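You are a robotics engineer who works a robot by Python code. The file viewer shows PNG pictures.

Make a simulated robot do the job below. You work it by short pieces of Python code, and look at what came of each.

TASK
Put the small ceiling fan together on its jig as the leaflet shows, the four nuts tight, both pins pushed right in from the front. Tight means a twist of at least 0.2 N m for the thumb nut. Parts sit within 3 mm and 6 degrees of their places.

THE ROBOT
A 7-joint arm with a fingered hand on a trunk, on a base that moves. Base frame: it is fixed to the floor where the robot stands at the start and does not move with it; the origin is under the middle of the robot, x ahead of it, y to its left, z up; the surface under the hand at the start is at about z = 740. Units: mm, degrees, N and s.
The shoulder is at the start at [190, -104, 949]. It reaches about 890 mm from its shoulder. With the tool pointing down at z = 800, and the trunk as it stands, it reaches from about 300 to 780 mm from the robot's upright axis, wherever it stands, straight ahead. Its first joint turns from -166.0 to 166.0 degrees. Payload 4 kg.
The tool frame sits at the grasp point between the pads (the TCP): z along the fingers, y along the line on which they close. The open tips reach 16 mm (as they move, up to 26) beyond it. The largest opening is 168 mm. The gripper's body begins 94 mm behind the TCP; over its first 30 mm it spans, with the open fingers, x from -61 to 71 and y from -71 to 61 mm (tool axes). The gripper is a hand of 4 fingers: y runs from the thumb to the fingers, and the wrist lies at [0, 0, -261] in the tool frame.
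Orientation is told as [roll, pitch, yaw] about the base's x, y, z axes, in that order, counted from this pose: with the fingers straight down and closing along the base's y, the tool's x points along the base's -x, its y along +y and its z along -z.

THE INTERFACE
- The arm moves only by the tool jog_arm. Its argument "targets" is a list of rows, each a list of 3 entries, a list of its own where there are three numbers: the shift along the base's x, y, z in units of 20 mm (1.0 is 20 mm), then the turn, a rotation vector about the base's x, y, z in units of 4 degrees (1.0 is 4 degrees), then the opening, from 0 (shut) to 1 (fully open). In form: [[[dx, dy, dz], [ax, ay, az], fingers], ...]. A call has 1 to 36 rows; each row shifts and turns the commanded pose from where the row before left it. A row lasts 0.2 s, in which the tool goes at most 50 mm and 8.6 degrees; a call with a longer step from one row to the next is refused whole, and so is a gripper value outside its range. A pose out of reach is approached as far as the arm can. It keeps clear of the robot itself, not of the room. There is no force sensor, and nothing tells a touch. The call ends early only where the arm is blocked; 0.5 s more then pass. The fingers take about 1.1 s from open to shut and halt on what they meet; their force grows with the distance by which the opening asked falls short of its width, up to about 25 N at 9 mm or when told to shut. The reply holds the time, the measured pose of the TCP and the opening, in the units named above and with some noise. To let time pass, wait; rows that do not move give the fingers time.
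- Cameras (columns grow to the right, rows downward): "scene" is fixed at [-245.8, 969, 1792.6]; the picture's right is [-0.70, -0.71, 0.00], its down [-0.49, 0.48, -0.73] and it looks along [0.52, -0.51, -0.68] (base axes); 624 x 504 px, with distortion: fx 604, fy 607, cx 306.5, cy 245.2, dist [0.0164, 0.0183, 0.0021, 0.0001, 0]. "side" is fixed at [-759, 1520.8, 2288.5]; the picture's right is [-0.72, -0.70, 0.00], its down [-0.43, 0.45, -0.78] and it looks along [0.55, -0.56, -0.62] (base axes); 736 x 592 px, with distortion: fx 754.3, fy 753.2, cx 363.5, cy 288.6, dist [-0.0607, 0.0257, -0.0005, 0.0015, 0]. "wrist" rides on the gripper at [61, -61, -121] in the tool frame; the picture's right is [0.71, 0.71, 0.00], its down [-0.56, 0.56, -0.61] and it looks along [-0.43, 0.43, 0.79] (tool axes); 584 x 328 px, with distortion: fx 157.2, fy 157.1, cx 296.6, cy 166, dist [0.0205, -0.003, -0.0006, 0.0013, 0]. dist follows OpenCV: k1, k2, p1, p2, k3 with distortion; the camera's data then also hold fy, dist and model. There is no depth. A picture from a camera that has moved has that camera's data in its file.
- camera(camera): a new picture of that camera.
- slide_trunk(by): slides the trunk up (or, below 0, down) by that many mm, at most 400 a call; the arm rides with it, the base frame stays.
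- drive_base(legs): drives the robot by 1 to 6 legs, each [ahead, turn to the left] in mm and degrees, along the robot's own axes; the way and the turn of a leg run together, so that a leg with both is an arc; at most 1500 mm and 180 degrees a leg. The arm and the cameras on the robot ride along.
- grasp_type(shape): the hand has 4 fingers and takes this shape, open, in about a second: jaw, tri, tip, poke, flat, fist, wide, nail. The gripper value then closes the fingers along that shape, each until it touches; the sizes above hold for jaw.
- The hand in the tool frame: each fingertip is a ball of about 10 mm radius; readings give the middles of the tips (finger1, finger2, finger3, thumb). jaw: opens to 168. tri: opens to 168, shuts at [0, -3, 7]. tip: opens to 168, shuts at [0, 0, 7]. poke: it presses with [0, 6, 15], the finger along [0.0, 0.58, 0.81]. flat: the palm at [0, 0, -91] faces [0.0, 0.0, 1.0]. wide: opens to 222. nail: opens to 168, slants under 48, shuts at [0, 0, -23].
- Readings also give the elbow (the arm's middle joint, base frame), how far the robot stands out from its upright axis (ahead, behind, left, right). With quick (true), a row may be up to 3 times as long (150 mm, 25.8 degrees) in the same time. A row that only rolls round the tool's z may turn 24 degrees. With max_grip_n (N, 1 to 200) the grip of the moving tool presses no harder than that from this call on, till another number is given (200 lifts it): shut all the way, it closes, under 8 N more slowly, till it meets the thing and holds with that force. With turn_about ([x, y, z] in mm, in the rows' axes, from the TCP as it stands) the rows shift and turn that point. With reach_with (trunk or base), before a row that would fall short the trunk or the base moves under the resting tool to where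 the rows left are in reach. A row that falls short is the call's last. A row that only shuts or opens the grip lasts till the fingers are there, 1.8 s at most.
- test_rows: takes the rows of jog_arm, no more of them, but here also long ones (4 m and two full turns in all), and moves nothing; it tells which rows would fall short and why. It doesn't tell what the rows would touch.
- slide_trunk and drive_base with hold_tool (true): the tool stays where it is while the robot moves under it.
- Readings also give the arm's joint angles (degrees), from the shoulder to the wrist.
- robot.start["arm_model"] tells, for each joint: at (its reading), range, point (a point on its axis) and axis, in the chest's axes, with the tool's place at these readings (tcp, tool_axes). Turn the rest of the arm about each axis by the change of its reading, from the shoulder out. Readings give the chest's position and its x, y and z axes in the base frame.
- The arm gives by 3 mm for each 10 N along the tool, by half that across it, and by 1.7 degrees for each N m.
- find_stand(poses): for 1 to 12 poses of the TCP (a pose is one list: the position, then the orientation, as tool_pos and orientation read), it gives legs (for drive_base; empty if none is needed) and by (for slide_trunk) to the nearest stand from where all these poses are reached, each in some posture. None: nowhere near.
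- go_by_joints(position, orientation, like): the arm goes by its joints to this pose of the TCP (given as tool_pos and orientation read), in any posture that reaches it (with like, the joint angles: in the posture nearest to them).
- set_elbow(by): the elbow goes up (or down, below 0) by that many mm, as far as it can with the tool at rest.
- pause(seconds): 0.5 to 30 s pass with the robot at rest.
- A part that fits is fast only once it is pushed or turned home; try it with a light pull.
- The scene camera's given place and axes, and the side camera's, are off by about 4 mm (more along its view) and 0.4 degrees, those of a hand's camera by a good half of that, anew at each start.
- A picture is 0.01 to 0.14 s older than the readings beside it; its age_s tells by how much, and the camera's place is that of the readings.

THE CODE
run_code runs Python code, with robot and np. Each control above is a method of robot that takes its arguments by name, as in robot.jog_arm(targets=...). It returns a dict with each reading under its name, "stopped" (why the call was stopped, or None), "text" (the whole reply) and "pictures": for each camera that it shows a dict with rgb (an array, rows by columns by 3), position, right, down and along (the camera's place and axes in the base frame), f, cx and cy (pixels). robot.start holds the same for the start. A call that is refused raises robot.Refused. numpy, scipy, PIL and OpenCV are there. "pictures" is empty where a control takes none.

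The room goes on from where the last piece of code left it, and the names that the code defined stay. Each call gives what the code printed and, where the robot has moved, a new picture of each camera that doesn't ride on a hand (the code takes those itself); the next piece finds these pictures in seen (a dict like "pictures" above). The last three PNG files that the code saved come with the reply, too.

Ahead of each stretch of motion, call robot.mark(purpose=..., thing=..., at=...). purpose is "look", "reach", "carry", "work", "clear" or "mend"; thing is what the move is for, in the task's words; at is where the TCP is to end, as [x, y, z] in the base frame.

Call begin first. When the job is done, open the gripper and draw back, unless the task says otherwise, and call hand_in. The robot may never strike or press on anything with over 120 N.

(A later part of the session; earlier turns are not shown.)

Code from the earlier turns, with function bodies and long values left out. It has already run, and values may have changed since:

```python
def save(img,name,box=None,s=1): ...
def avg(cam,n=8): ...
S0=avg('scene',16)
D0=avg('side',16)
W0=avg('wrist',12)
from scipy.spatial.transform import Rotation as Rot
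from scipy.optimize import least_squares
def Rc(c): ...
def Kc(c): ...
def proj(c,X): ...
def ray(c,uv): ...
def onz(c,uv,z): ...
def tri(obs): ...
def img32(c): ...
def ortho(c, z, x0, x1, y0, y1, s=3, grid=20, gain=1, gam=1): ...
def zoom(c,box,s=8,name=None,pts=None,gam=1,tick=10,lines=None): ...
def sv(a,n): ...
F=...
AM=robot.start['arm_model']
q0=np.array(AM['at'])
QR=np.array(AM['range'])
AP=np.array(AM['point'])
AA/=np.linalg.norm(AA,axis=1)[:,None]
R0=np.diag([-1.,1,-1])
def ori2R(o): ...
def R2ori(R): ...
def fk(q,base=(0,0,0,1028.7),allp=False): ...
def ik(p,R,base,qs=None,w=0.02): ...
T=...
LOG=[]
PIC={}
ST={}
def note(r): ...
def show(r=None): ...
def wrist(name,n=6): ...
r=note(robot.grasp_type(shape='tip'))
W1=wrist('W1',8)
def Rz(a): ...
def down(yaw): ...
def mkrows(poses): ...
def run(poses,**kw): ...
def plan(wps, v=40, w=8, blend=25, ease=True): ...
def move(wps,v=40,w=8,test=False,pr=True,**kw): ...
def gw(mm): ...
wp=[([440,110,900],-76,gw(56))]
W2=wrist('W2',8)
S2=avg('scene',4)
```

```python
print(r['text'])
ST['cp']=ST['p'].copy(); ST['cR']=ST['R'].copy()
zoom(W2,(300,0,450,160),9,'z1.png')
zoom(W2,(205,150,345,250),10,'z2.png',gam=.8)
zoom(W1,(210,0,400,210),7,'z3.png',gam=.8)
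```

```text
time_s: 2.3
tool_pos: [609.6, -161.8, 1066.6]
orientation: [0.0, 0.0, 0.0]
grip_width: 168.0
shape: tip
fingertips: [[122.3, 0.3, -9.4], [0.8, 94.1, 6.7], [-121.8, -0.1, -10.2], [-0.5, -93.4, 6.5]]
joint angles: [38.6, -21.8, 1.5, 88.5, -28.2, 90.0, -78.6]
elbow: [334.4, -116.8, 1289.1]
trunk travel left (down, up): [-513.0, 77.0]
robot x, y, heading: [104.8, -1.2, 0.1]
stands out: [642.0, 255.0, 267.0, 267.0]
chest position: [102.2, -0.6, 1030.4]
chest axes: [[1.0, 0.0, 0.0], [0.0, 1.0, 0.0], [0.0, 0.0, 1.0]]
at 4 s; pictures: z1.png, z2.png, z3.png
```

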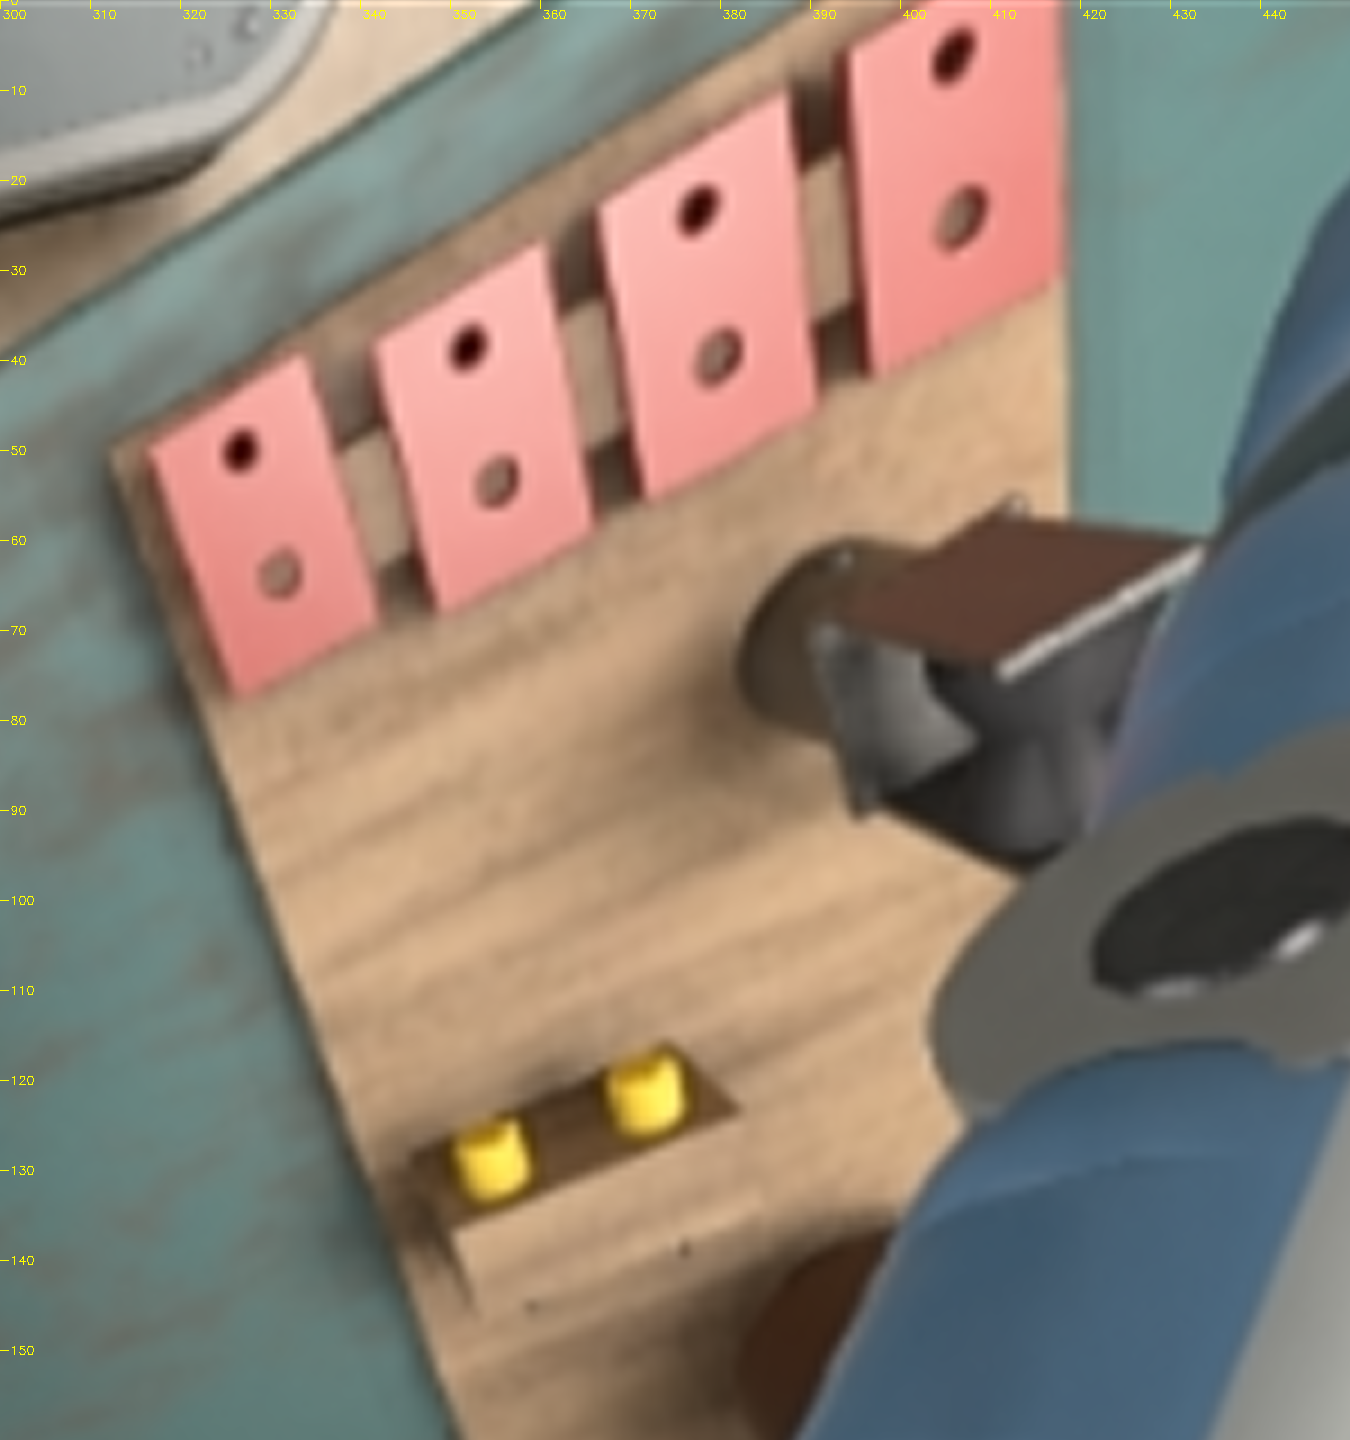

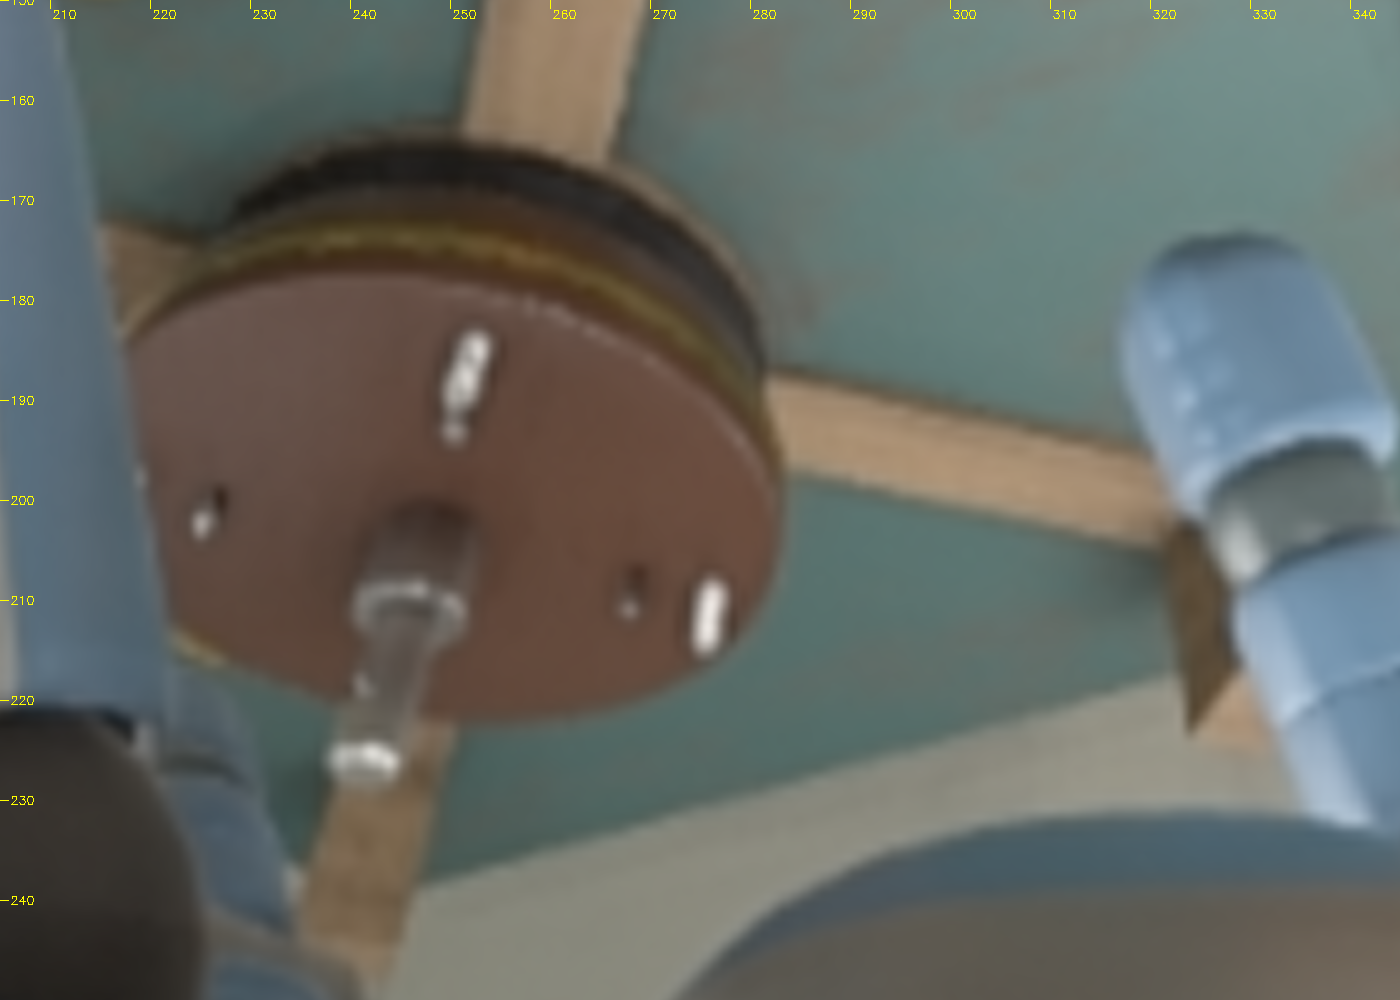

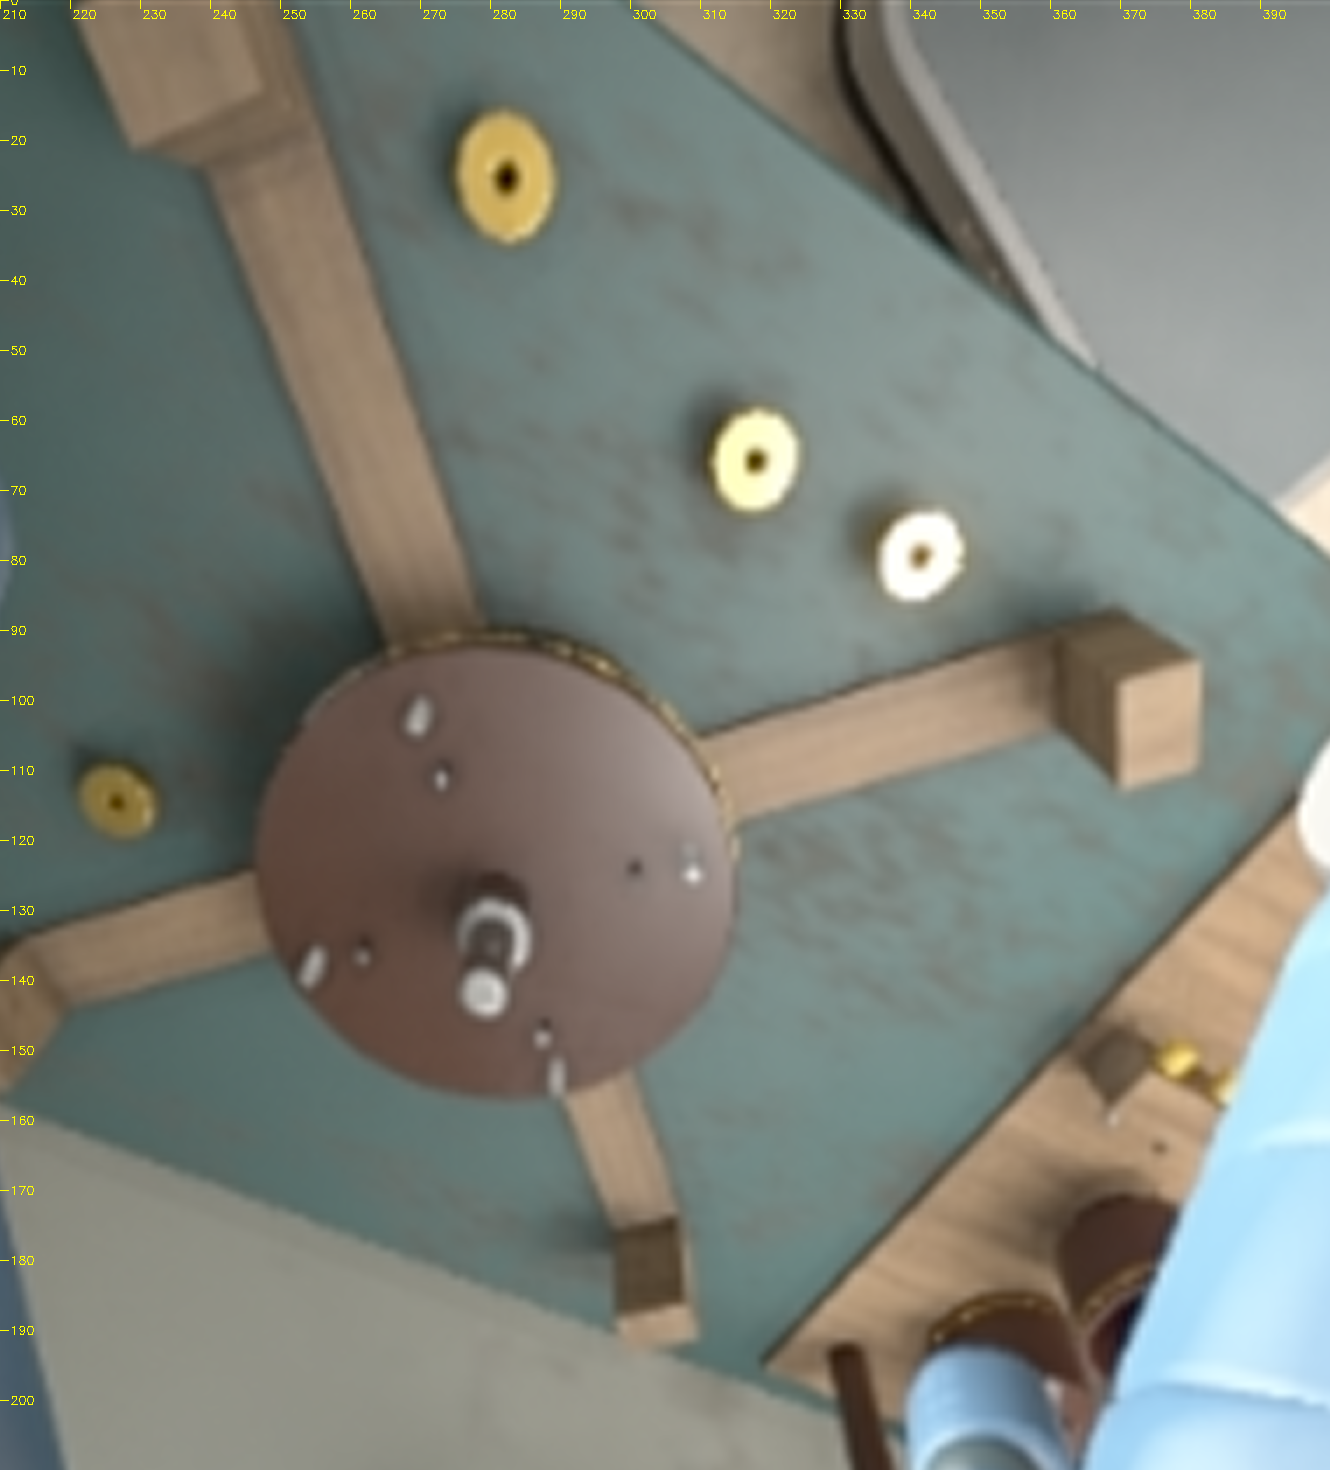

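```python
PIC['S0']=S0; PIC['D0']=D0
def zz(box0,s,*pts): return [(box0[0]+p[0]/s,box0[1]+p[1]/s) for p in pts]
OBS=[]  # (pic, name, uv, sigma)
def ob(pic,name,uv,sg=0.4): OBS.append((pic,name,np.array(uv,float),sg))
for k,(a,b) in F.items():
    sg=0.3 if k.startswith('nut') or k in('shaftTop',) else 0.6
    ob('S0',k,a,sg); ob('W0',k,b,sg)
def obz(pic,o,s,d,sg=0.4):
    for k,p in d.items(): ob(pic,k,(o[0]+p[0]/s,o[1]+p[1]/s),sg)
obz('W1',(210,0),7,dict(nutA=(507,177),nutB=(756,460),nutC=(921,555),nutD=(117,802),shaftTop=(484,993),collar=(494,938),postFL1=(1120,792),postFL2=(1119,682),postFL3=(1201,660),postFL4=(1199,768),pin1=(1178,1058),trayBR=(763,1360),dFR=(441,779),dBL=(542,1038),dBR=(362,958),studFLtop=(693,874)),0.35)
obz('W0',(180,35),7,dict(nutD=(204,722),trayBR=(848,1195),g1d=(1385,687),g1s=(1353,727),pin2=(1234,968)),0.35)
obz('W2',(300,0),9,dict(g1d=(240,451),g1s=(281,574),g2d=(468,347),g2s=(497,481),g3d=(698,210),g3s=(719,356),g4d=(954,56),g4s=(961,218),pin1=(492,1160),pin2=(647,1096),
   g1a=(149,447),g1b=(302,351),g1c=(381,622),g1e=(237,700),g2a=(373,344),g2b=(545,240),g2c=(597,526),g2e=(442,616),g3a=(598,204),g3b=(786,91),g3c=(821,408),g3e=(648,505),g4a=(848,47),g4e=(873,380),g4c=(1061,277),trayFR=(109,450),
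   shFR=(1002,675),shFL=(1203,548),blkFR=(454,1230),blkFL=(739,1109)),0.3)
obz('W2',(205,150),10,dict(shaftTop=(363,765),collar=(410,612),dFR=(203,523),dFL=(455,432),dBL=(629,608),studBLtop=(706,645)),0.5)
obz('S0',(280,205),12,dict(g1s=(1013,487),g1d=(1099,522),g2s=(913,587),g2d=(1002,624),g3s=(835,695),g3d=(925,733),g4s=(756,804),g4d=(847,848),pin2=(432,347),trayFR=(1170,540)),0.3)
obz('S0',(280,205),12,dict(shFR=(667,384),shFL=(632,437),blkFR=(513,166),blkFL=(370,328),g1a=(1163,492),g1e=(983,426)),0.6)
obz('D0',(280-.43,185-.43),7,dict(nutA=(1194,408),nutB=(1074,498),nutC=(1028,569),shaftTop=(803,217),pin1=(640,728),pin2=(607,770),g1s=(877,827),g1d=(917,843),g2s=(834,871),g2d=(873,886),g4s=(763,965),g4d=(803,979),postFL1=(917,566),postFL3=(1003,579)),0.5)
CAL={'wrist':np.zeros(6),'scene':np.zeros(6),'side':np.zeros(6)}; DP={}
def kind(c): return 'wrist' if c['f']<200 else ('scene' if c['f']<700 else 'side')
def corr(c,cal=None,dp=None):
    cal=CAL[kind(c)] if cal is None else cal
    R=Rc(c); pos=c['position']+R.T@cal[:3]; R=Rot.from_rotvec(np.radians(cal[3:])).as_matrix()@R
    if dp is not None:
        pos=pos+dp[:3]; R=R@Rot.from_rotvec(np.radians(dp[3:])).as_matrix()
    o=dict(c); o['position']=pos; o['right'],o['down'],o['along']=R; return o
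def C(n): return corr(PIC[n],None,DP.get(n))
PT={}
def bundle(extra=None,pr=True):
    from collections import Counter
    cnt=Counter(o[1] for o in OBS); names=[n for n in cnt if cnt[n]>=2]
    pics=sorted({o[0] for o in OBS}); wp=[p for p in pics if kind(PIC[p])=='wrist']
    X0=[PT[n] if n in PT else tri([(PIC[o[0]],o[2]) for o in OBS if o[1]==n])[0] for n in names]
    x0=np.r_[CAL['wrist'],CAL['scene'],CAL['side'],np.concatenate([DP.get(p,np.zeros(6)) for p in wp]),np.ravel(X0)]
    grp={p:[o for o in OBS if o[0]==p and o[1] in names] for p in pics}
    idx={p:[names.index(o[1]) for o in grp[p]] for p in pics}; uv={p:np.array([o[2] for o in grp[p]]) for p in pics}; sg={p:np.array([o[3] for o in grp[p]])[:,None] for p in pics}
    def unpack(x): return dict(wrist=x[:6],scene=x[6:12],side=x[12:18]),{p:x[18+6*i:24+6*i] for i,p in enumerate(wp)},x[18+6*len(wp):].reshape(-1,3)
    def f(x):
        cal,dp,X=unpack(x); res=[]
        for p in pics:
            if idx[p]: res.append(((proj(corr(PIC[p],cal[kind(PIC[p])],dp.get(p)),X[idx[p]])-uv[p])/sg[p]).ravel())
        res+= [cal['wrist']/[1.5,1.5,2,.25,.25,.25],cal['scene']/[3,3,6,.4,.4,.4],cal['side']/[3,3,6,.4,.4,.4]]
        res+=[dp[p]/[.5,.5,.5,.07,.07,.07] for p in wp]
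        if extra: res.append(extra(dict(zip(names,X))))
        return np.concatenate(res)
    s=least_squares(f,x0,loss='soft_l1',f_scale=1.5,x_scale='jac'); cal,dp,X=unpack(s.x)
    CAL.update(cal); DP.update(dp); PT.update(dict(zip(names,X)))
    if pr:
        print(cal); 
        for p in pics:
            e=proj(C(p),X[idx[p]])-uv[p]; print(p,'rms',np.sqrt((e**2).mean()).round(2),DP.get(p),[(names[i],ee.round(1)) for i,ee in zip(idx[p],e) if np.abs(ee).max()>1])
bundle()
for n,v in PT.items(): print(n,v)
```

```text
{'wrist': array([ 1.29,  0.75,  1.77,  0.27, -0.33,  0.13]), 'scene': array([-1.25,  0.36, -8.  ,  0.35,  0.3 ,  0.49]), 'side': array([-0.2 , -0.37,  0.68, -0.09,  0.16, -0.05])}
D0 rms 0.14 None []
S0 rms 0.2 None []
W0 rms 0.18 [-0.08  0.15  0.04  0.   -0.01 -0.04] []
W1 rms 0.08 [-0.14 -0.08 -0.12 -0.   -0.01 -0.01] []
W2 rms 0.09 [ 0.22 -0.12  0.06  0.01  0.03  0.03] []
nutA [ 551.95 -256.51  762.36]
nutB [ 544.6  -154.49  763.6 ]
nutC [522.45 -94.28 763.66]
shaftTop [ 700.1  -122.51  873.64]
collar [ 700.17 -121.94  834.7 ]
studFRtop [ 665.23 -185.77  828.1 ]
studFLtop [637.14 -87.7  827.17]
studBLtop [734.65 -58.95 826.94]
studBRtop [ 764.07 -157.03  826.34]
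dFR [ 675.66 -168.57  820.42]
dFL [653.79 -97.24 821.26]
dBL [724.81 -76.6  821.41]
dBR [ 747.2  -146.79  819.86]
postFL1 [518.81  -4.02 815.96]
postFL2 [501.84 -35.33 814.7 ]
postFL3 [480.66 -23.68 815.94]
postFL4 [496.66   7.61 815.73]
pin1 [556.24 142.09 780.13]
nutD [ 795.3  -242.88  756.84]
trayBR [827.54 193.91 751.46]
g1d [424.78  98.1  762.86]
g1s [443.45 104.21 764.46]
pin2 [547.51 173.2  779.31]
g2d [417.92 135.5  763.56]
g2s [436.95 141.1  764.34]
g3d [407.72 169.91 763.54]
g3s [426.73 175.67 764.36]
g4d [397.26 204.57 763.31]
g4s [416.41 209.79 764.53]
g1a [421.3   82.75 764.18]
g1e [461.65  95.3  764.34]
trayFR [421.43  77.34 746.61]
shFR [465.17 191.29 835.11]
shFL [453.67 210.47 839.28]
blkFR [564.57 131.2  792.65]
blkFL [548.78 187.38 790.2 ]
at 4 s; pictures: none, as the robot has not moved
```

```python
def extra(X):
    r=[]
    def same(ns,sg):
        z=np.array([X[n][2] for n in ns if n in X]); r.extend((z-z.mean())/sg)
    same(['nutA','nutB','nutC','nutD'],.2); same(['g1d','g1s','g2d','g2s','g3d','g3s','g4d','g4s','g1a','g1e'],.3)
    same(['dFR','dFL','dBL','dBR'],.5); same(['studFRtop','studFLtop','studBLtop','studBRtop'],.7); same(['postFL1','postFL2','postFL3','postFL4'],.3); same(['trayBR','trayFR'],1); same(['pin1','pin2'],.2); same(['shFR','shFL'],.5)
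    return np.array(r)
bundle(extra)
for n,v in PT.items(): print(n,v)
zg=np.mean([PT[k][2] for k in ['g1d','g1s','g2d','g2s','g3d','g3s','g4d','g4s']])
G={o[1]:onz(C('W2'),o[2],zg) for o in OBS if o[0]=='W2' and o[1][0]=='g'}
for i in '1234':
    d=G['g'+i+'s']-G['g'+i+'d']; a=np.degrees(np.arctan2(d[1],d[0])); print(i,G['g'+i+'d'],np.linalg.norm(d).round(2),a.round(1),{k:(Rz(-a)@(G['g'+i+k]-G['g'+i+'d']))[:2] for k in 'abce' if 'g'+i+k in G})
print('table',onz(C('S0'),[(454,151),(318.8,111.5),(253,452),(69,349)],740),tri([(C('S0'),(454,151)),(C('W2'),(293/2.5,396/2.5))]))
def toolcam(c):
    p,R=c['tool']; o=corr(c); o=dict(o); o['position']=R.T@(o['position']-p)
    for k in('right','down','along'): o[k]=R.T@o[k]
    return o
for n in('W0','W1','W2'): 
    c=PIC[n]; p,R=c['tool']; print(n,R.T@(c['position']-p),Rc(c)@R)
def onplane(c,uv,n,d):
    r=ray(c,uv); n=np.array(n,float); return c['position']+r*(d-n@c['position'])/(n@r)
for hw in (10,12,14):
    print(hw,onplane(toolcam(W0),(174,108.6),[1,0,0],hw),onplane(toolcam(W2),(187,112.6),[1,0,0],hw),onplane(toolcam(W0),(1011/2.5,276/2.5),[0,1,0],-hw),onplane(toolcam(W2),(1094/2.5,252/2.5),[0,1,0],-hw))
S2['tool']=W2['tool']; S0['tool']=W0['tool']
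print('S2 knee f2',onplane(toolcam(S2),(345,148.5),[1,0,0],12),'thumb',onplane(toolcam(S2),(407.8,154.7),[1,0,0],12))
tips=np.array(W2['r']['fingertips'])@W2['tool'][1].T+W2['tool'][0]
zoom(corr(S2),(330,100,430,210),10,'z1.png',pts=tips)
zoom(C('W2'),(120,0,584,270),3,'z2.png',pts=tips)
```

```text
{'wrist': array([ 1.38,  0.94,  1.82,  0.27, -0.3 ,  0.18]), 'scene': array([-1.49,  0.72, -7.85,  0.33,  0.29,  0.55]), 'side': array([-0.22, -0.31,  0.64, -0.09,  0.16,  0.01])}
D0 rms 0.16 None []
S0 rms 0.27 None [('shFR', array([-0.1, -1.4]))]
W0 rms 0.19 [-0.07  0.13  0.09  0.01 -0.   -0.06] []
W1 rms 0.08 [-0.17 -0.06 -0.17 -0.01 -0.02 -0.  ] []
W2 rms 0.09 [ 0.24 -0.13  0.06  0.01  0.03  0.03] []
nutA [ 552.06 -256.43  763.6 ]
nutB [ 544.9  -154.65  763.64]
nutC [522.73 -94.47 763.64]
shaftTop [ 700.27 -122.5   873.87]
collar [ 700.32 -122.    834.94]
studFRtop [ 665.99 -185.98  827.46]
studFLtop [637.3  -87.8  827.37]
studBLtop [734.63 -58.92 827.33]
studBRtop [ 763.86 -156.83  827.31]
dFR [ 675.69 -168.6   821.02]
dFL [654.24 -97.44 821.09]
dBL [725.21 -76.64 821.13]
dBR [ 746.87 -146.89  821.  ]
postFL1 [519.03  -4.16 815.85]
postFL2 [502.11 -35.85 815.8 ]
postFL3 [480.88 -23.82 815.85]
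postFL4 [496.89   7.4  815.84]
pin1 [556.52 142.   779.66]
nutD [ 791.23 -242.55  763.62]
trayBR [831.06 198.15 746.9 ]
g1d [424.83  97.79 763.82]
g1s [443.65 103.96 764.01]
pin2 [547.47 172.91 779.62]
g2d [418.01 135.2  763.9 ]
g2s [437.11 140.87 763.98]
g3d [407.82 169.55 763.89]
g3s [426.85 175.48 763.98]
g4d [397.37 204.1  763.84]
g4s [416.5  209.66 764.02]
g1a [421.45  82.51 763.94]
g1e [461.86  95.09 763.94]
trayFR [421.54  77.06 746.82]
shFR [464.68 189.7  837.61]
shFL [454.   211.06 837.99]
blkFR [564.66 131.01 792.66]
blkFL [548.86 187.17 790.16]
1 [424.8   97.73 763.93] 19.85 18.3 {'a': array([ -7.94, -13.36]), 'b': array([-7.34, 13.69]), 'c': array([35.42, 13.3 ]), 'e': array([ 34.47, -14.1 ])}
2 [417.98 135.12 763.93] 19.84 16.8 {'a': array([ -7.51, -13.68]), 'b': array([-7.29, 13.98]), 'c': array([34.17, 13.91]), 'e': array([ 34.92, -13.49])}
3 [407.82 169.49 763.93] 19.86 17.6 {'a': array([ -8.07, -13.54]), 'b': array([-7.36, 13.81]), 'c': array([34.88, 13.78]), 'e': array([ 34.8 , -14.02])}
4 [397.44 204.06 763.93] 19.84 16.6 {'a': array([ -8.21, -13.76]), 'c': array([34.71, 13.62]), 'e': array([ 34.75, -13.8 ])}
table [[ 555.21 -430.55  740.  ]
 [1005.77 -291.84  740.  ]
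 [ 225.7   652.44  740.  ]
 [ 681.64  785.54  740.  ]] (array([ 558.19, -435.73,  735.65]), [array([-0.03,  0.12]), array([-0.14,  0.11])])
W0 [  61.7  -61.3 -121.8] [[ 0.71  0.71 -0.  ]
 [-0.56  0.56 -0.62]
 [-0.44  0.43  0.79]]
W1 [  60.3  -60.7 -120.4] [[ 0.71  0.71 -0.  ]
 [-0.56  0.56 -0.61]
 [-0.43  0.43  0.79]]
W2 [  60.99  -59.5  -121.2 ] [[ 0.71  0.7   0.  ]
 [-0.56  0.56 -0.61]
 [-0.43  0.44  0.79]]
10 [ 10.   -78.94 -54.6 ] [ 10.   -73.06 -52.23] [ 77.59 -10.   -53.11] [ 84.5  -10.   -61.35]
12 [ 12.   -78.16 -57.19] [ 12.   -72.43 -54.92] [ 76.93 -12.   -55.88] [ 83.49 -12.   -63.85]
14 [ 14.   -77.39 -59.77] [ 14.   -71.81 -57.61] [ 76.27 -14.   -58.65] [ 82.48 -14.   -66.35]
S2 knee f2 [ 12.    73.02 -52.92] thumb [ 12.   -72.61 -56.37]
at 4 s; pictures: z1.png, z2.png
```

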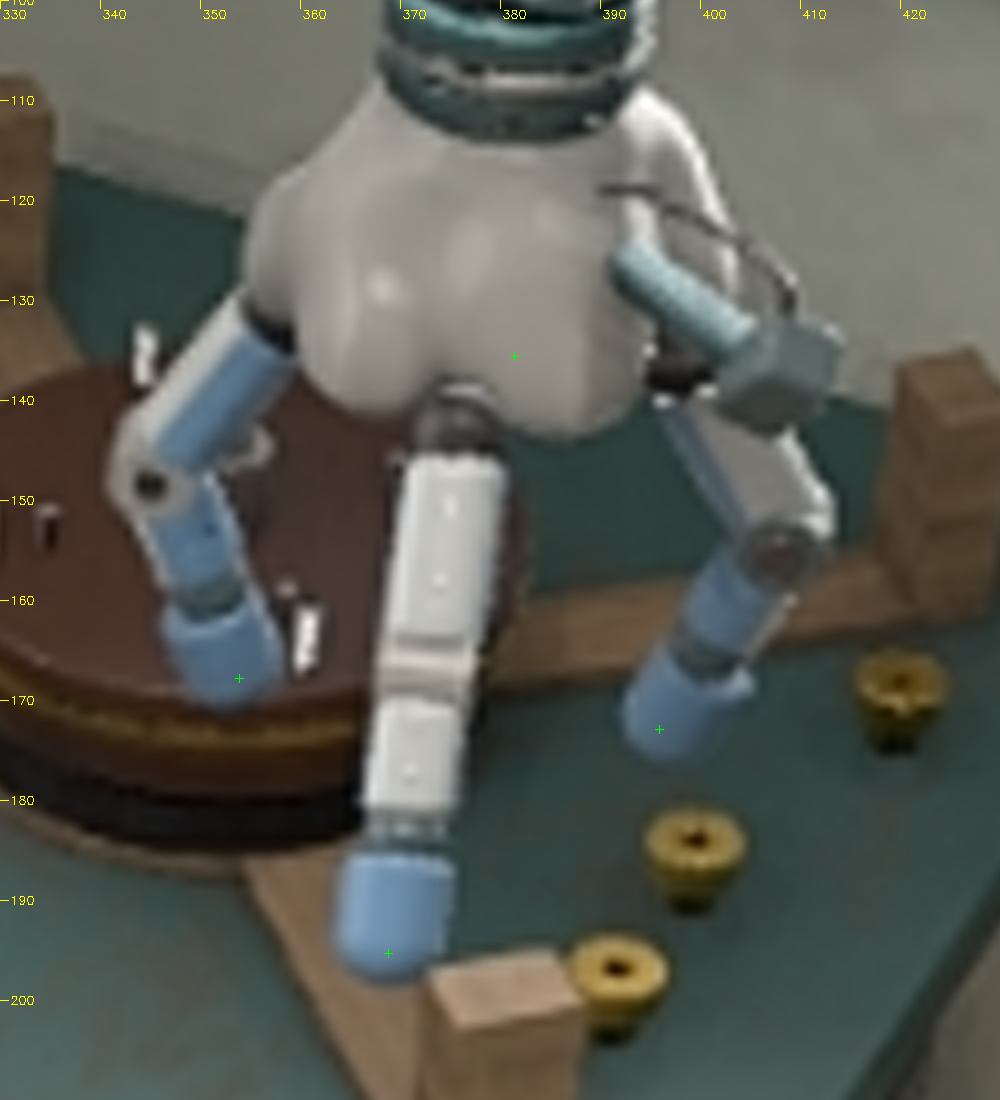

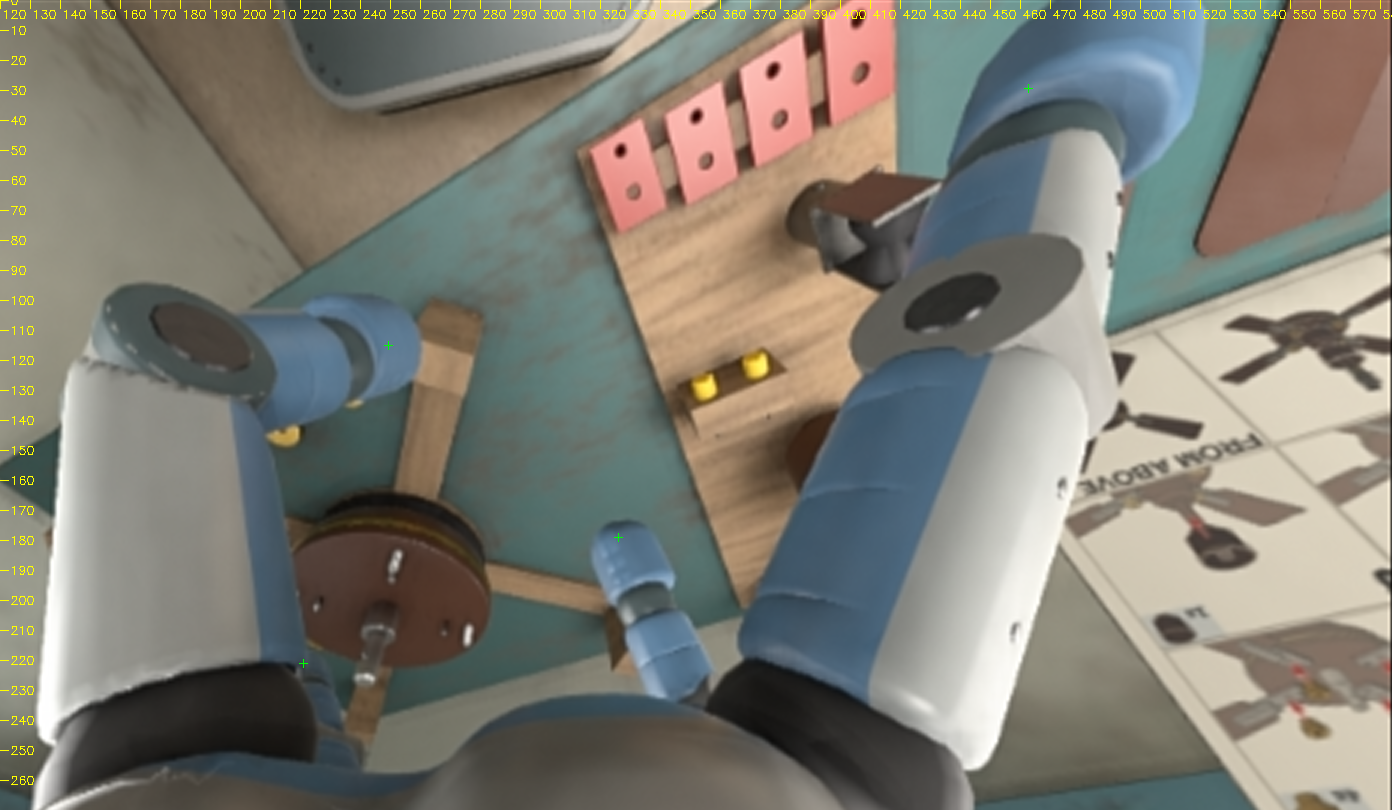

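```python
cS=C('S0')
print('shackle back',onz(cS,zz((280,205),12,(476,390),(517,340)),838),'base',onz(cS,zz((280,205),12,(560,695)),747))
print('block top',onz(cS,zz((280,205),12,(513,166),(370,328),(277,300),(415,136)),791))
print('pin tips',tri([(cS,zz((280,205),12,(265,280))[0]),(C('W2'),zz((300,0),9,(684,1248))[0])]))
# motor top level from stud feet
for nm,uvs in dict(FL=[('S0',(360.3,166.5)),('W2',(252.6,183.8))],BL=[('S0',(328,155.7)),('W2',(276.2,208.6))]).items(): print(nm,tri([(C(a),b) for a,b in uvs]))
MC=np.array([700.3,-122.3]); 
for n in ['studFRtop','studFLtop','studBLtop','studBRtop','dFR','dFL','dBL','dBR']:
    d=PT[n][:2]-MC; print(n,np.linalg.norm(d).round(1),np.degrees(np.arctan2(d[1],d[0])).round(1))
def knee(t,z=7):
    K=np.array([43,-102.]); Tt=np.array([t,z]); d=np.linalg.norm(Tt-K); u=(Tt-K)/d; a=min((55**2-65.7**2+d*d)/(2*d),55); h=np.sqrt(max(55**2-a*a,0))
    return K+a*u+h*np.array([u[1],-u[0]])
def finger(dirv,t,z=7):
    k=knee(t,z); K=np.array([43,-102.]); Tt=np.array([t,z]); out=[]
    for s in np.linspace(0,1,9): q=K+s*(k-K); out.append([dirv[0]*q[0],dirv[1]*q[0],q[1],12.5 if s==1 else 12])
    for s in np.linspace(0,1,11)[1:]: q=k+s*(Tt-k); out.append([dirv[0]*q[0],dirv[1]*q[0],q[1],9.3 if s==1 else 10.5])
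    return out
def hand(shape,w):
    t=w/2+9.2; o=[]
    o+=finger((0,1),t)+finger((0,-1),t)
    if shape=='tip': o+=finger((1,0),123,-12)+finger((-1,0),123,-12)
    else: o+=finger((1,0),t)+finger((-1,0),t)
    for a in range(0,360,30): o.append([38*np.cos(np.radians(a)),38*np.sin(np.radians(a)),-113,22])
    o+=[[0,0,-130,38],[0,0,-170,36],[0,0,-210,40],[0,0,-261,55],[68,-68,-130,20],[45,-45,-135,10]]
    return np.array(o)
def sd_box(X,c,h,yaw):
    q=np.abs((X-c)@Rz(yaw))-h; return np.linalg.norm(np.maximum(q,0),axis=1)+np.minimum(q.max(1),0)
def sd_cyl(X,c,r,z0,z1):
    q=np.c_[np.linalg.norm(X[:,:2]-c[:2],axis=1)-r,np.abs(X[:,2]-(z0+z1)/2)-(z1-z0)/2]; return np.linalg.norm(np.maximum(q,0),axis=1)+np.minimum(q.max(1),0)
ZM=806; JA=16.3
def er(a): return np.array([np.cos(np.radians(a)),np.sin(np.radians(a)),0])
M3=np.r_[MC,0]
OB={'table':lambda X:sd_box(X,np.array([616,177,720]),np.array([238,567,20]),16.8),
'tray':lambda X:sd_box(X,np.array([606,207,743]),np.array([215,74,4]),16.8),
'shackle':lambda X:sd_box(X,np.array([476,205,792]),np.array([18,14,46]),18),
'block':lambda X:sd_box(X,np.array([566,162,769]),np.array([22,30,22]),16.8),
'motor':lambda X:sd_cyl(X,MC,90,740,ZM),'collar':lambda X:sd_cyl(X,MC,13.5,740,835),'shaft':lambda X:sd_cyl(X,MC,8.5,740,875)}
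for i in range(4):
    a=JA+45+90*i
    OB['post%d'%i]=lambda X,a=a:sd_box(X,M3+228*er(a)+[0,0,778],np.array([12.5,18,38]),a)
    OB['stud%d'%i]=lambda X,a=a:sd_cyl(X,M3+72*er(a),3,740,828)
def clear(p,R,H,obs=None,skip=()):
    X=H[:,:3]@R.T+p; d={k:(f(X)-H[:,3]).min() for k,f in (obs or OB).items() if k not in skip}
    return sorted(((round(v,1),k) for k,v in d.items()))
GC={i:G['g%ds'%i]*(13.5/19.85)+G['g%dd'%i]*(1-13.5/19.85)-[0,0,1.5] for i in (1,2,3,4)}
GA={1:17.6,2:16.8,3:17.2,4:16.6}
def gpose(c,a,al,tau,dz=0):
    R=Rot.from_rotvec(er(a+al)*np.radians(tau)).as_matrix()@down(a+al-90)
    return c+[0,0,dz]-R@[0,0,7],R
H=hand('tip',54)
for i in (1,2,3,4):
    print('gasket',i)
    for al in (-33,-20,-15,-10,0,10,15,20,33):
        s=''
        for tau in (-14,-10,0,10,14):
            a=clear(*gpose(GC[i],GA[i],al,tau,1),H)[0]; b=clear(*gpose(M3+65.5*er(151.3)+[0,0,ZM+11],151.3,al,tau,1),H,skip=('motor',))[0]
            s+='  | %5.1f %-7s %5.1f'%(a[0],a[1],b[0])
        print('%4d'%al,s)
```

```text
shackle back [[485.6  221.75 838.  ]
 [490.38 205.6  838.  ]] base [[477.6 203.  747. ]]
block top [[566.24 129.56 791.  ]
 [550.31 187.45 791.  ]
 [569.95 195.46 791.  ]
 [587.65 137.84 791.  ]]
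pin tips (array([585.13, 184.75, 780.54]), [array([-0.07, -0.08]), array([-0.03, -0.12])])
FL (array([638.06, -89.03, 808.31]), [array([-0.04, -0.08]), array([-0.01, -0.11])])
BL (array([734.21, -58.49, 810.29]), [array([0.  , 0.01]), array([-0.  ,  0.01])])
studFRtop 72.3 -118.3
studFLtop 71.8 151.3
studBLtop 72.1 61.6
studBRtop 72.3 -28.5
dFR 52.4 -118.0
dFL 52.3 151.6
dBL 52.0 61.4
dBR 52.7 -27.8
gasket 1
 -33   | -19.5 shackle  16.3  | -19.6 shackle  15.9  | -18.9 shackle  13.0  | -19.6 shackle   6.5  | -19.1 shackle   2.3
 -20   |  -4.2 tray      7.4  |   1.8 shackle   6.4  |   1.8 shackle   1.9  |   1.9 shackle  -8.1  |   1.9 shackle -11.9
 -15   |  -4.2 tray      4.0  |   4.5 tray      3.1  |   7.1 tray     -3.7  |   7.1 tray    -11.6  |   2.8 table   -14.8
 -10   |  -4.2 tray      1.0  |   4.5 tray      0.3  |   7.1 tray     -9.1  |   7.1 tray    -15.4  |   2.8 table   -16.1
   0   |  -4.2 tray     -6.8  |   3.1 post1   -10.6  |  -0.6 post1   -14.6  |  -1.6 post1   -10.6  |  -1.3 post1    -6.8
  10   |  -7.1 post1   -16.1  |  -9.7 post1   -15.4  | -14.0 post1    -9.1  | -15.2 post1     0.3  | -14.8 post1     1.0
  15   | -11.8 post1   -14.8  | -13.3 post1   -11.6  | -15.8 post1    -3.7  | -16.5 post1     3.1  | -16.3 post1     4.0
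  20   |  -2.9 post1   -11.9  |  -4.1 post1    -8.1  |  -6.2 post1     1.9  |  -6.7 post1     6.4  |  -6.7 post1     7.4
  33   |   7.1 tray      2.3  |   7.1 tray      6.5  |   7.1 tray     13.0  |   7.1 tray     15.9  |   2.8 table    16.3
gasket 2
 -33   |  -7.8 shackle  16.3  |  -8.3 shackle  15.9  |  -9.6 shackle  13.0  |  -7.9 shackle   6.5  |  -7.4 shackle   2.3
 -20   |   2.8 table     7.4  |   7.1 tray      6.4  |   7.1 tray      1.9  |   7.1 tray     -8.1  |   2.8 table   -11.9
 -15   |   2.8 table     4.0  |   7.1 tray      3.1  |   7.1 tray     -3.7  |   7.1 tray    -11.6  |   2.8 table   -14.8
 -10   |   2.8 table     1.0  |   7.1 tray      0.3  |   7.1 tray     -9.1  |   7.1 tray    -15.4  |   2.8 table   -16.1
   0   |   2.8 table    -6.8  |   7.1 tray    -10.6  |   7.1 tray    -14.6  |   7.1 tray    -10.6  |   2.8 table    -6.8
  10   |  -4.4 shackle -16.1  |   0.9 shackle -15.4  |   7.1 tray     -9.1  |   7.1 tray      0.3  |   2.8 table     1.0
  15   |  -8.9 shackle -14.8  |  -3.7 shackle -11.6  |   6.7 shackle  -3.7  |   7.1 tray      3.1  |   2.8 table     4.0
  20   | -12.8 shackle -11.9  |  -8.5 shackle  -8.1  |   1.2 shackle   1.9  |   7.1 tray      6.4  |   2.8 table     7.4
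  33   | -15.4 shackle   2.3  | -17.5 shackle   6.5  | -12.2 shackle  13.0  |  -3.5 shackle  15.9  |  -0.1 shackle  16.3
gasket 3
 -33   |   1.9 shackle  16.3  |   6.7 shackle  15.9  |   7.1 tray     13.0  |   7.1 tray      6.5  |   7.1 tray      2.3
 -20   | -10.3 shackle   7.4  |  -5.3 shackle   6.4  |   4.1 shackle   1.9  |   5.4 shackle  -8.1  |   2.8 table   -11.9
 -15   | -13.5 shackle   4.0  |  -9.7 shackle   3.1  |   0.5 shackle  -3.7  |   2.0 shackle -11.6  |   2.4 shackle -14.8
 -10   | -17.3 shackle   1.0  | -14.1 shackle   0.3  |  -3.3 shackle  -9.1  |  -1.2 shackle -15.4  |  -0.8 shackle -16.1
   0   | -26.0 shackle  -6.8  | -23.0 shackle -10.6  | -12.8 shackle -14.6  |  -8.0 shackle -10.6  |  -7.3 shackle  -6.8
  10   | -18.4 shackle -16.1  | -21.0 shackle -15.4  | -24.2 shackle  -9.1  | -14.8 shackle   0.3  | -13.7 shackle   1.0
  15   | -15.8 shackle -14.8  | -16.8 shackle -11.6  | -23.2 shackle  -3.7  | -19.9 shackle   3.1  | -17.2 shackle   4.0
  20   | -11.9 shackle -11.9  | -13.8 shackle  -8.1  | -18.7 shackle   1.9  | -25.6 shackle   6.4  | -21.8 shackle   7.4
  33   |  -2.8 shackle   2.3  |  -4.4 shackle   6.5  |  -9.2 shackle  13.0  | -16.3 shackle  15.9  | -18.7 shackle  16.3
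gasket 4
 -33   | -24.3 shackle  16.3  | -22.5 shackle  15.9  | -15.2 shackle  13.0  |  -9.3 shackle   6.5  |  -6.5 shackle   2.3
 -20   | -14.1 shackle   7.4  | -17.8 shackle   6.4  | -25.7 shackle   1.9  | -18.2 shackle  -8.1  | -16.1 shackle -11.9
 -15   | -10.0 shackle   4.0  | -12.1 shackle   3.1  | -21.9 shackle  -3.7  | -21.9 shackle -11.6  | -19.8 shackle -14.8
 -10   |  -6.6 shackle   1.0  |  -7.3 shackle   0.3  | -16.4 shackle  -9.1  | -26.4 shackle -15.4  | -23.2 shackle -16.1
   0   |  -0.0 shackle  -6.8  |  -0.4 shackle -10.6  |  -5.0 shackle -14.6  | -16.3 shackle -10.6  | -20.2 shackle  -6.8
  10   |   2.8 table   -16.1  |   6.2 shackle -15.4  |   5.0 shackle  -9.1  |  -7.3 shackle   0.3  | -11.2 shackle   1.0
  15   |   2.8 table   -14.8  |   7.1 tray    -11.6  |   7.1 tray     -3.7  |  -2.4 shackle   3.1  |  -7.7 shackle   4.0
  20   |   2.8 table   -11.9  |   7.1 tray     -8.1  |   7.1 tray      1.9  |   2.6 shackle   6.4  |  -4.2 tray      7.4
  33   |   7.3 tray      2.3  |   7.3 tray      6.5  |   7.3 tray     13.0  |   4.5 tray     15.9  |  -4.2 tray     16.3
at 4 s; pictures: none, as the robot has not moved
```

```python
ZM=807.5
BASE=(103,-0.6,0,1029.8)
qn=np.array(ST['r']['joint angles']); print(fk(qn,BASE)[0])
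p1,R1=gpose(GC[1],GA[1],32.6,0); print(p1,R2ori(R1))
for z in (900,770):
  for seed in ([50,-75,5,140,0,35,-20],[20,-40,0,145,0,35,-20],[75,-100,10,140,0,30,0]):
    q,e=ik(np.r_[p1[:2],z],R1,BASE,np.array(seed,float)); print(z,q.round(0),round(e,2))
qg,e=ik(np.r_[p1[:2],900],R1,BASE,np.array([60,-85,5,140,0,35,-20.]))
for s in np.linspace(0,1,9):
    p,R=fk(qn+s*(qg-qn),BASE); print(p.round(0),R2ori(R).round(0),clear(p,R,hand('tip',83))[0])
```

```text
[487.91  36.57 945.33]
[437.61 101.97 769.43] [  0.    0.  -39.8]
900 [ 38. -93.  -9. 134.  -0.  55.   5.] 0.01
900 [ 19. -72. -22. 145.  -0.  57.   3.] 0.01
900 [  57. -110.    2.  122.   -0.   56.    2.] 0.01
770 [ 36. -91.  13. 143.  -0.  24.   5.] 0.01
770 [ 33. -88.  12. 145.  -0.  23.   5.] 0.02
770 [  56. -109.   21.  129.   -0.   30.    3.] 0.0
[488.  37. 945.] [ -0.  -0. -56.] (np.float64(121.1), 'post1')
[474.  70. 954.] [ -2.   5. -54.] (np.float64(135.4), 'post1')
[461.  97. 960.] [ -3.   8. -52.] (np.float64(120.8), 'shackle')
[449. 119. 961.] [ -3.  11. -51.] (np.float64(110.9), 'shackle')
[440. 132. 957.] [ -3.  12. -50.] (np.float64(102.4), 'shackle')
[433. 138. 948.] [ -2.  11. -48.] (np.float64(92.4), 'shackle')
[430. 135. 934.] [ -2.   9. -46.] (np.float64(79.9), 'shackle')
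[431. 122. 918.] [ -1.   5. -43.] (np.float64(67.4), 'shackle')
[438. 102. 900.] [  0.   0. -40.] (np.float64(62.2), 'shackle')
at 4 s; pictures: none, as the robot has not moved
```

```python
robot.mark(purpose='reach',thing='gasket',at=p1.round(1).tolist())
tgt=np.r_[p1[:2],880]
qg,e=ik(tgt,R1,BASE,np.array([50,-102,2,128,0,50,3.])); print(qg,e)
r=note(robot.go_by_joints(position=tgt.tolist(),orientation=R2ori(R1).tolist(),like=qg.tolist()))
ST['cp']=tgt.copy(); ST['cR']=R1.copy(); show()
W3=wrist('W3',8); save(W3,'w.png',s=2.5)
zoom(C('W3'),(200,40,400,200),7,'z1.png',pts=[PT[k] for k in PT])
```

```text
[  49.71 -103.59    0.4   128.31   -0.     51.28    3.69] 0.00034594903291614926
t 7.1 pos [437.2, 100.9, 880.4] ori [-0.1, 0.2, -39.7] w 84.4 stop None
   q [49.0, -102.5, -0.1, 128.7, -0.3, 51.5, 3.4] tips [[123.6, 0.1, -12.9], [-0.3, 50.0, 5.7], [-124.0, -0.7, -13.0], [-0.5, -52.2, 7.0]] trunk [-513.0, 77.0]
   cmd [437.61 101.97 880.  ] [  0.    0.  -39.8] meas-cmd [-0.41 -1.07  0.4 ]
at 7 s; pictures: scene, side, w.png, z1.png
```

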